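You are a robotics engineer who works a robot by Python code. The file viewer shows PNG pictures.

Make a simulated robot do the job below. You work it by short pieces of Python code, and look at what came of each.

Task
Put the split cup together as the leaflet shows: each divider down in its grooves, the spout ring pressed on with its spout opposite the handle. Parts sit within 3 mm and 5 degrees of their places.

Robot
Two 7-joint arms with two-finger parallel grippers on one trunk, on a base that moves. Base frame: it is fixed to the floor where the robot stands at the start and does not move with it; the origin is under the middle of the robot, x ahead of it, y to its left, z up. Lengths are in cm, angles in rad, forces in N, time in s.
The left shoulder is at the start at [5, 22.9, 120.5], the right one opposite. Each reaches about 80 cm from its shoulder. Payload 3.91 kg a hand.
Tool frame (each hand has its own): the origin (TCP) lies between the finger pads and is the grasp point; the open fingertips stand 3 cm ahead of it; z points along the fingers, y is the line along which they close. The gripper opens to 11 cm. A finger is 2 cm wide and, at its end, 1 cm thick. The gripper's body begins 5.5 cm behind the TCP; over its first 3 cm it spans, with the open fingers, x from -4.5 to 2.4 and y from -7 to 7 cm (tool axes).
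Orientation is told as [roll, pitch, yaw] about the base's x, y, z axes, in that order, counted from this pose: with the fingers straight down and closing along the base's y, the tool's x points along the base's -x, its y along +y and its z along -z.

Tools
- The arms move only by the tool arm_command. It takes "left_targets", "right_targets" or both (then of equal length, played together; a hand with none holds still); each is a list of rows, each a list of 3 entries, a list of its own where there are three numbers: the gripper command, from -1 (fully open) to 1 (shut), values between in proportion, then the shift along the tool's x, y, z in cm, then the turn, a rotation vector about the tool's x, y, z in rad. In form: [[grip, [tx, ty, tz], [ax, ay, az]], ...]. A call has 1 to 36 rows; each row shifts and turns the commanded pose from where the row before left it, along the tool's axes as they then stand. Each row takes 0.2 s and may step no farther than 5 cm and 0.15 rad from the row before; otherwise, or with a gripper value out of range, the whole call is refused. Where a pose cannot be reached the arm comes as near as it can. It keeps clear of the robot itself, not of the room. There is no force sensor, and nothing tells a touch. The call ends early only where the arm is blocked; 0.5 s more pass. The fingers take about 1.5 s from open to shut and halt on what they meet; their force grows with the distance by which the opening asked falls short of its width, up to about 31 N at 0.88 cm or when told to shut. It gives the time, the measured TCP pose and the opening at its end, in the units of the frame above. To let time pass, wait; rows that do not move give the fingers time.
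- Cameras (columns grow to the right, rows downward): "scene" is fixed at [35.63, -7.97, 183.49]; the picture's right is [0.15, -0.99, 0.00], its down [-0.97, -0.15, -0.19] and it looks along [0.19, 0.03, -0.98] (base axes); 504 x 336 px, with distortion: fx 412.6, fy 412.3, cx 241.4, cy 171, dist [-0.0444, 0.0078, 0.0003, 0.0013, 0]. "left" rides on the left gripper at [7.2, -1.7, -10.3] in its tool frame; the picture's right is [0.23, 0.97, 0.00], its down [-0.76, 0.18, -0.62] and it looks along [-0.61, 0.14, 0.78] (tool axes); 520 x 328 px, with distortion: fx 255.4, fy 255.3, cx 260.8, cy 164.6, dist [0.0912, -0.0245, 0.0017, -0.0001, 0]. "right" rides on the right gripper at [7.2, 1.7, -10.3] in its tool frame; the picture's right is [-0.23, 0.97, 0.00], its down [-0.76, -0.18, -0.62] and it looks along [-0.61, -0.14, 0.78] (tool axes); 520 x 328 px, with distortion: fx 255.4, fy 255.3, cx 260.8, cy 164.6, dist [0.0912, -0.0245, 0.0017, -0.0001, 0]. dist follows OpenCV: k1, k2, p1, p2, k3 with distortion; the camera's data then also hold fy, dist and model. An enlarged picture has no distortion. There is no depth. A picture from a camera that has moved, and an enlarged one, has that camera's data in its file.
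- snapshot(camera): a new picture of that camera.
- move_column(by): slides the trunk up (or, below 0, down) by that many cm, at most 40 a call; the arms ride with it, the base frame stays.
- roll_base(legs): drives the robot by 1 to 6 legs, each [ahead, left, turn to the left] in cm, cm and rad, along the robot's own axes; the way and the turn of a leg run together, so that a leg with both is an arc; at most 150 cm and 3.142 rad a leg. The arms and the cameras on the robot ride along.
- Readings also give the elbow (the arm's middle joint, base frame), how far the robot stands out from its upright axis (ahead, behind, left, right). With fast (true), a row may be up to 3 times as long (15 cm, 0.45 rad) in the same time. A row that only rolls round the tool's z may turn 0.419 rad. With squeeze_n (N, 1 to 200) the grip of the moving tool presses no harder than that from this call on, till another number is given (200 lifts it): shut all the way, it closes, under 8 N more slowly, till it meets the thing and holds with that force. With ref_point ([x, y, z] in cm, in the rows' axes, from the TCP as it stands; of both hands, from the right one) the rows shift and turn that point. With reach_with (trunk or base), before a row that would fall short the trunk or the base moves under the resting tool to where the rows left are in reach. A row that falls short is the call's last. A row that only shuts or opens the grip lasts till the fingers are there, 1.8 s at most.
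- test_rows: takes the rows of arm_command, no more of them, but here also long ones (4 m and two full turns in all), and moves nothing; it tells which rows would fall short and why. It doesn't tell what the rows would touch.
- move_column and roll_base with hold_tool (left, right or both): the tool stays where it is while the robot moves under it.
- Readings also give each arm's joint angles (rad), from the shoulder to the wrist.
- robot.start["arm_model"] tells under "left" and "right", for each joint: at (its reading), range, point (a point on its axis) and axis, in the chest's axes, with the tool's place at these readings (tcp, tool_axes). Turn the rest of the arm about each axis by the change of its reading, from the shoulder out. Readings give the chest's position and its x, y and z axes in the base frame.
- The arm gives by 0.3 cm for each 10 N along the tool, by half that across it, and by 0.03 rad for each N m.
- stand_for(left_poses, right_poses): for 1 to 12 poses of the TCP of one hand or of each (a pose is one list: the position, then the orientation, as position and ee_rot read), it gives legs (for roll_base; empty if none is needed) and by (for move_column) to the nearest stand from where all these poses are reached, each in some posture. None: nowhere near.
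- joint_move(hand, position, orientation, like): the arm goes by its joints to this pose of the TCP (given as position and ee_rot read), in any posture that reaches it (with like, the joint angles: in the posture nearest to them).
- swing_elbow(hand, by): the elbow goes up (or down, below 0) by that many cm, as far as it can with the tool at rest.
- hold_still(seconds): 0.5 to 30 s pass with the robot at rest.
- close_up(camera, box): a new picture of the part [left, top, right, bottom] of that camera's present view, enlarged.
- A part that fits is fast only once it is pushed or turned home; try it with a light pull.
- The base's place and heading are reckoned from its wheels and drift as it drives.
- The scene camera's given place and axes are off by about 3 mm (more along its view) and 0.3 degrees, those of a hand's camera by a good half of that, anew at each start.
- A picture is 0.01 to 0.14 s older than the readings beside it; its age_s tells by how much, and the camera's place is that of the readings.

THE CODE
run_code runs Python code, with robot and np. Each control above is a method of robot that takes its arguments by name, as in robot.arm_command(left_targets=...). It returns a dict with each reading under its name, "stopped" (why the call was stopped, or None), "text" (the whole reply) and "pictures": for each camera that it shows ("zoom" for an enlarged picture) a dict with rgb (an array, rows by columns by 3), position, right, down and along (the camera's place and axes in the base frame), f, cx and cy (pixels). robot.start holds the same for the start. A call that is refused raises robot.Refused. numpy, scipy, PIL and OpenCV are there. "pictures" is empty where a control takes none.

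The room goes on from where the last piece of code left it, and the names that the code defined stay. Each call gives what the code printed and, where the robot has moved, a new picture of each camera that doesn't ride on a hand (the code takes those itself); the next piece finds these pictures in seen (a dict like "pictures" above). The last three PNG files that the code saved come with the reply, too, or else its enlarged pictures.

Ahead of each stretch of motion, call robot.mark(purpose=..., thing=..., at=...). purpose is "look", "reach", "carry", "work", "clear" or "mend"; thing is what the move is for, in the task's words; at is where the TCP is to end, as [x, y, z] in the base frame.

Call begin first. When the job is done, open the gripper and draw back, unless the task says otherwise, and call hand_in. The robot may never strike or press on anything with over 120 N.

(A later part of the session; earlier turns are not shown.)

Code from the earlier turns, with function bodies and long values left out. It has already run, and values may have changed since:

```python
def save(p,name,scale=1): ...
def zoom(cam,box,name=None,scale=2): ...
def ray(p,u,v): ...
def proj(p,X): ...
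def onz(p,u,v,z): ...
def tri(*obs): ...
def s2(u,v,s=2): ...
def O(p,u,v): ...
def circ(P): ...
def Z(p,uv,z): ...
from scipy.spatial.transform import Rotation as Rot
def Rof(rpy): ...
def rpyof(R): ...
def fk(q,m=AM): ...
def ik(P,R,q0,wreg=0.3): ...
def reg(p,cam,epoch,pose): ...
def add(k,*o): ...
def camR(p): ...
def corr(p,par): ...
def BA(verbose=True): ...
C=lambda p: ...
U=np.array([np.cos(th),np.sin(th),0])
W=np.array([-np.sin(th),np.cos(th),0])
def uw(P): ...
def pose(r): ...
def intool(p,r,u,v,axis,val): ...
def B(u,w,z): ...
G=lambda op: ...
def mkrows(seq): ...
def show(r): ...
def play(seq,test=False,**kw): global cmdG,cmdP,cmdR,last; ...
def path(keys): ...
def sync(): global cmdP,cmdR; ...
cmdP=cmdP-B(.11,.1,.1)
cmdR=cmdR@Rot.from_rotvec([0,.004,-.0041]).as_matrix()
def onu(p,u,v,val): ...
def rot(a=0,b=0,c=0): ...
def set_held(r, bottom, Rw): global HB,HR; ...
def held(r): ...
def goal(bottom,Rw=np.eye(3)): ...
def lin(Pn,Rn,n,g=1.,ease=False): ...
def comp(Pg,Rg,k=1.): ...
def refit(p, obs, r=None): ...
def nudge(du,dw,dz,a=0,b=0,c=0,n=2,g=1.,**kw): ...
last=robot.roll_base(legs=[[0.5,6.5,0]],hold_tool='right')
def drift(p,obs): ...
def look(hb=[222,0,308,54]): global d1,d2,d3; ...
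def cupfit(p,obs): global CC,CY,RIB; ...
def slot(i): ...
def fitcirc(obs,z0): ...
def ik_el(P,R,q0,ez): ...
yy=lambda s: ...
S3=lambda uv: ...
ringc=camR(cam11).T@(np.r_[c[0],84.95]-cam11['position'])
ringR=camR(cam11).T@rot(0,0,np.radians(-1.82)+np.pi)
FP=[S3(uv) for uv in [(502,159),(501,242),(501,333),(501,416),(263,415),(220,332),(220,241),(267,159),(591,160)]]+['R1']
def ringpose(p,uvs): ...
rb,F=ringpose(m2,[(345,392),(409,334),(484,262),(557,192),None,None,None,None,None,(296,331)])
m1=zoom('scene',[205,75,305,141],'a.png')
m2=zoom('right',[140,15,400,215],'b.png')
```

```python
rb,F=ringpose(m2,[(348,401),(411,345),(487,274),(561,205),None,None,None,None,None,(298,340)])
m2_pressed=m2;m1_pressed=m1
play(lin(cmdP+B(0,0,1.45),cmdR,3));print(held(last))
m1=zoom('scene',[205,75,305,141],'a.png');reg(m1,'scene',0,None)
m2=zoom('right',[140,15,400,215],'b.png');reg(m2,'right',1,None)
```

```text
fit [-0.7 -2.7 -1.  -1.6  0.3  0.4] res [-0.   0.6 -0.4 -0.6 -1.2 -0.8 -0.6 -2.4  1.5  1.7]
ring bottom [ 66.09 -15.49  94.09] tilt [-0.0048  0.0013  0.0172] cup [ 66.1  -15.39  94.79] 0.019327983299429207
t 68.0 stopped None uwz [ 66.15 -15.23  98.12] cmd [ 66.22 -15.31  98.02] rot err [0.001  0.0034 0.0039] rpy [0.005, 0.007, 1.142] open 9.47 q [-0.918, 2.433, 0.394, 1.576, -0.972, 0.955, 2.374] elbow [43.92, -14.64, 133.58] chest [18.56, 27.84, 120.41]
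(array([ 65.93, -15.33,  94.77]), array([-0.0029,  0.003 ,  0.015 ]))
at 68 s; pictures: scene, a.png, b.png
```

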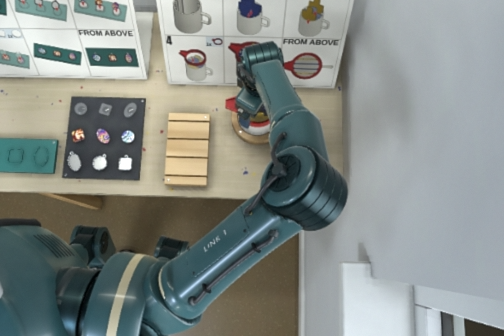

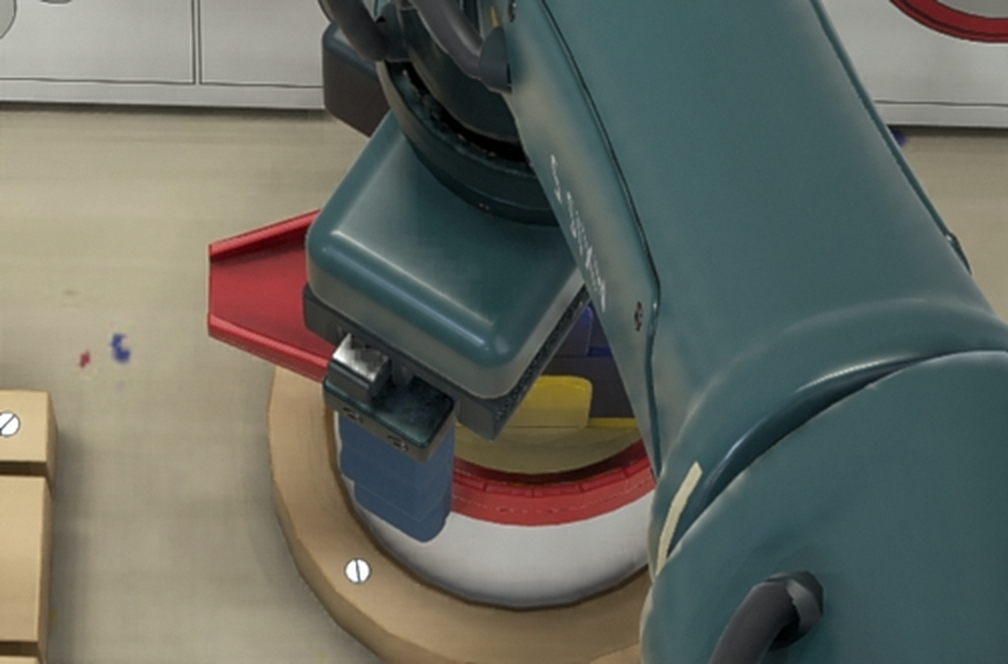

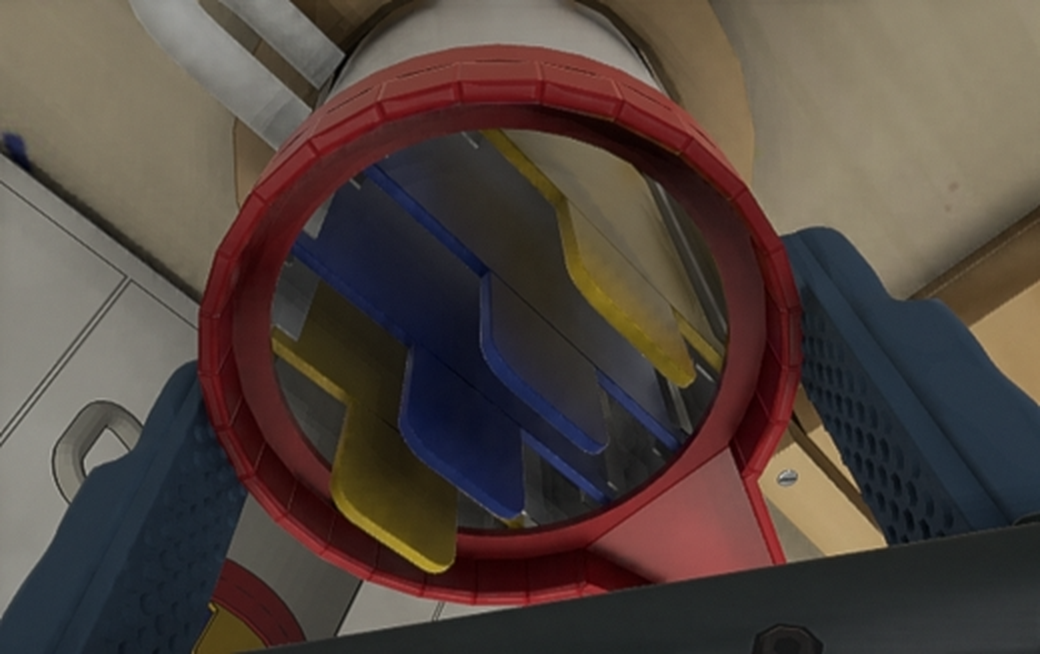

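```python
robot.mark(purpose='carry',thing='split cup',at=(cmdP-[0,0,.7]).round(1).tolist())
play(lin(cmdP+B(0,0,-.85),cmdR,3))
robot.mark(purpose='clear',thing='spout ring',at=B(54,-9,109).round(1).tolist())
play([(-1.0,cmdP,cmdR)])
u0,w0,z0=uw(cmdP);e=rpyof(cmdR)
seq=path([(1,11,B(u0,w0,98.6),e),(3,11,B(u0,w0,104),e),(8,11,B(54,-9,109),e)])
play(seq)
n1=zoom('scene',[212,76,302,136],'a.png');reg(n1,'scene',0,None)
pn=robot.snapshot(camera='right')['pictures']['right'];save(pn,'b.png',2)
```

```text
t 68.9 stopped None uwz [ 66.32 -15.24  97.55] cmd [ 66.22 -15.31  97.17] rot err [0.002  0.0004 0.0019] rpy [0.004, 0.004, 1.144] open 9.47 q [-0.932, 2.435, 0.393, 1.573, -0.974, 0.941, 2.374] elbow [44.01, -14.21, 133.36] chest [18.55, 27.97, 120.51]
t 69.6 stopped None uwz [ 66.12 -15.09  97.18] cmd [ 66.22 -15.31  97.17] rot err [ 0.002   0.0004 -0.0001] rpy [0.004, 0.004, 1.146] open 10.99 q [-0.935, 2.436, 0.391, 1.578, -0.977, 0.93, 2.381] elbow [44.14, -14.41, 133.31] chest [18.53, 27.93, 120.48]
t 71.7 stopped None uwz [ 53.9   -8.8  109.24] cmd [ 54.  -9. 109.] rot err [ 0.008  -0.0016  0.0019] rpy [-0.002, 0.002, 1.144] open 10.99 q [-0.328, 2.248, 0.321, 2.143, -1.052, 1.182, 2.693] elbow [32.0, -18.43, 138.6] chest [18.61, 27.89, 120.42]
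at 72 s; pictures: scene, a.png, b.png
```

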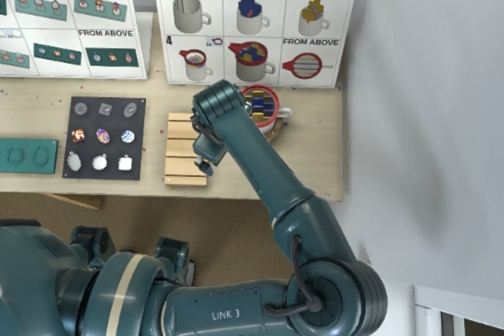

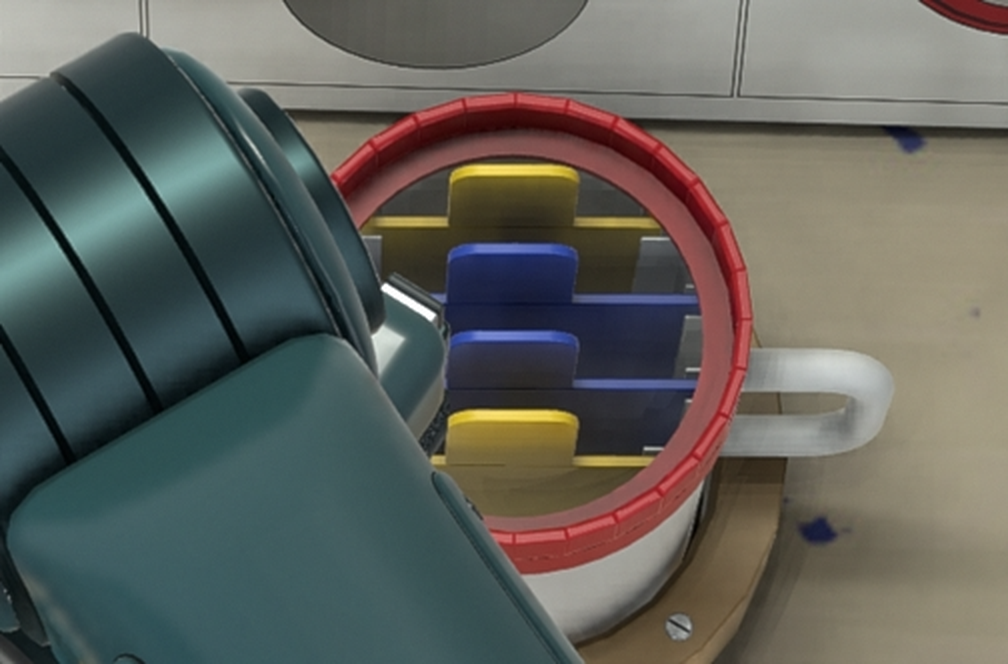

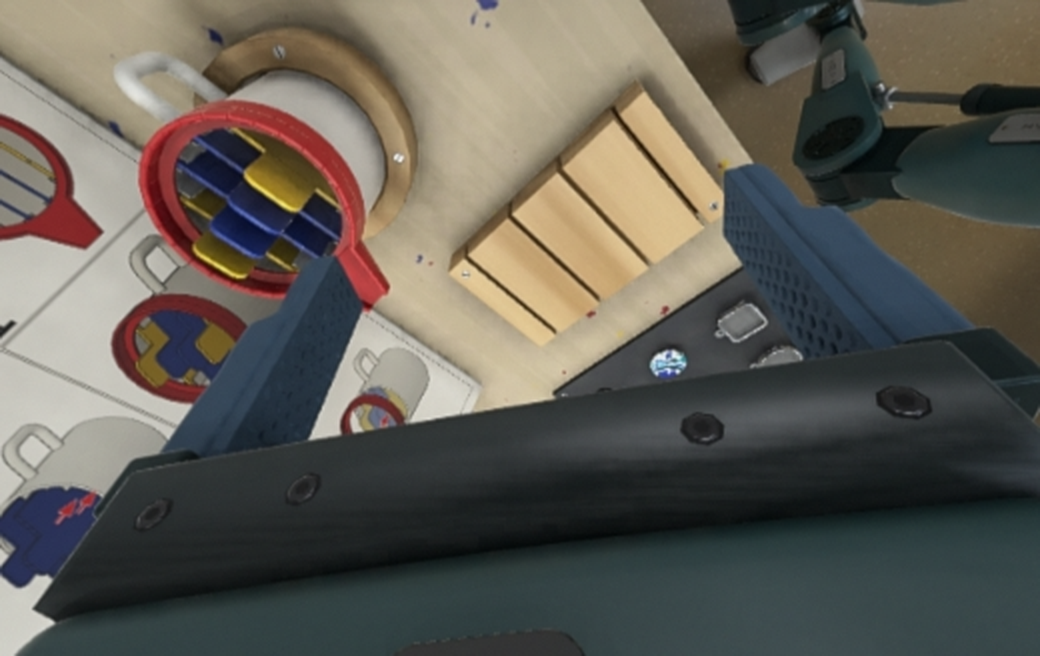

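```python
n2=zoom('right',[45,10,220,160],'a.png');reg(n2,'right',1,None)
vs=[(516,93),(568,99),(618,116),(662,144),(698,180),(726,223),(745,270),(752,319),(465,97),(415,113),(371,140),(748,369)]
for z in (96.2,96.3,96.4): 
    c=circ(Z(C(n1),vs,z));print(z,uw(np.r_[c[0],z]),c[1])
V=Z(C(n1),vs,96.3)[:,:2]-circ(Z(C(n1),vs,96.3))[0];ang=np.degrees(np.arctan2(V@W[:2],V@U[:2]));print('ring yaw deg',(((ang+6.43)%12.857)-6.43).mean())
for nm,a,b in (('Yf',(372,221),(657,224)),('Bf',(440,297),(696,300)),('Bn',(578,383),(694,385)),('Yn',(432,458),(646,461))):
    Q=Z(C(n1),[a,b],94.88);print(nm,uw(Q).tolist())
T=Z(C(n1),[(513,168),(512,247),(513,335),(513,413)],97.65);print('tab tops',uw(T))
H=Z(C(n1),[(760,370),(870,370)],93);print('handle',uw(H))
```

```text
96.2 [ 66.21 -15.35  96.2 ] 4.808
96.3 [ 66.17 -15.35  96.3 ] 4.803
96.4 [ 66.13 -15.34  96.4 ] 4.797
ring yaw deg 0.5986146248897197
Yf [[68.71, -12.43, 94.88], [68.79, -18.31, 94.88]]
Bf [[67.09, -13.87, 94.88], [67.16, -19.13, 94.88]]
Bn [[65.31, -16.73, 94.88], [65.33, -19.1, 94.88]]
Yn [[63.63, -13.77, 94.88], [63.68, -18.14, 94.88]]
tab tops [[ 68.82 -15.22  97.65]
 [ 67.15 -15.23  97.65]
 [ 65.3  -15.28  97.65]
 [ 63.68 -15.31  97.65]]
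handle [[ 66.36 -20.63  93.  ]
 [ 66.41 -22.93  93.  ]]
at 72 s; pictures: a.png
```

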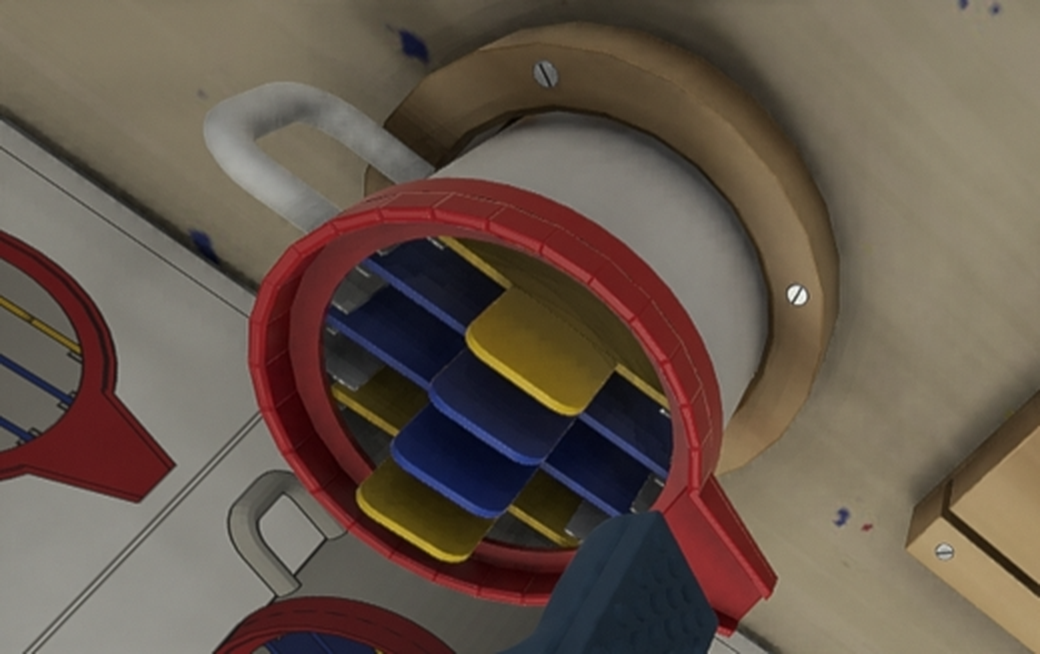

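Request:
hand_in()

```text
Handed in.
```

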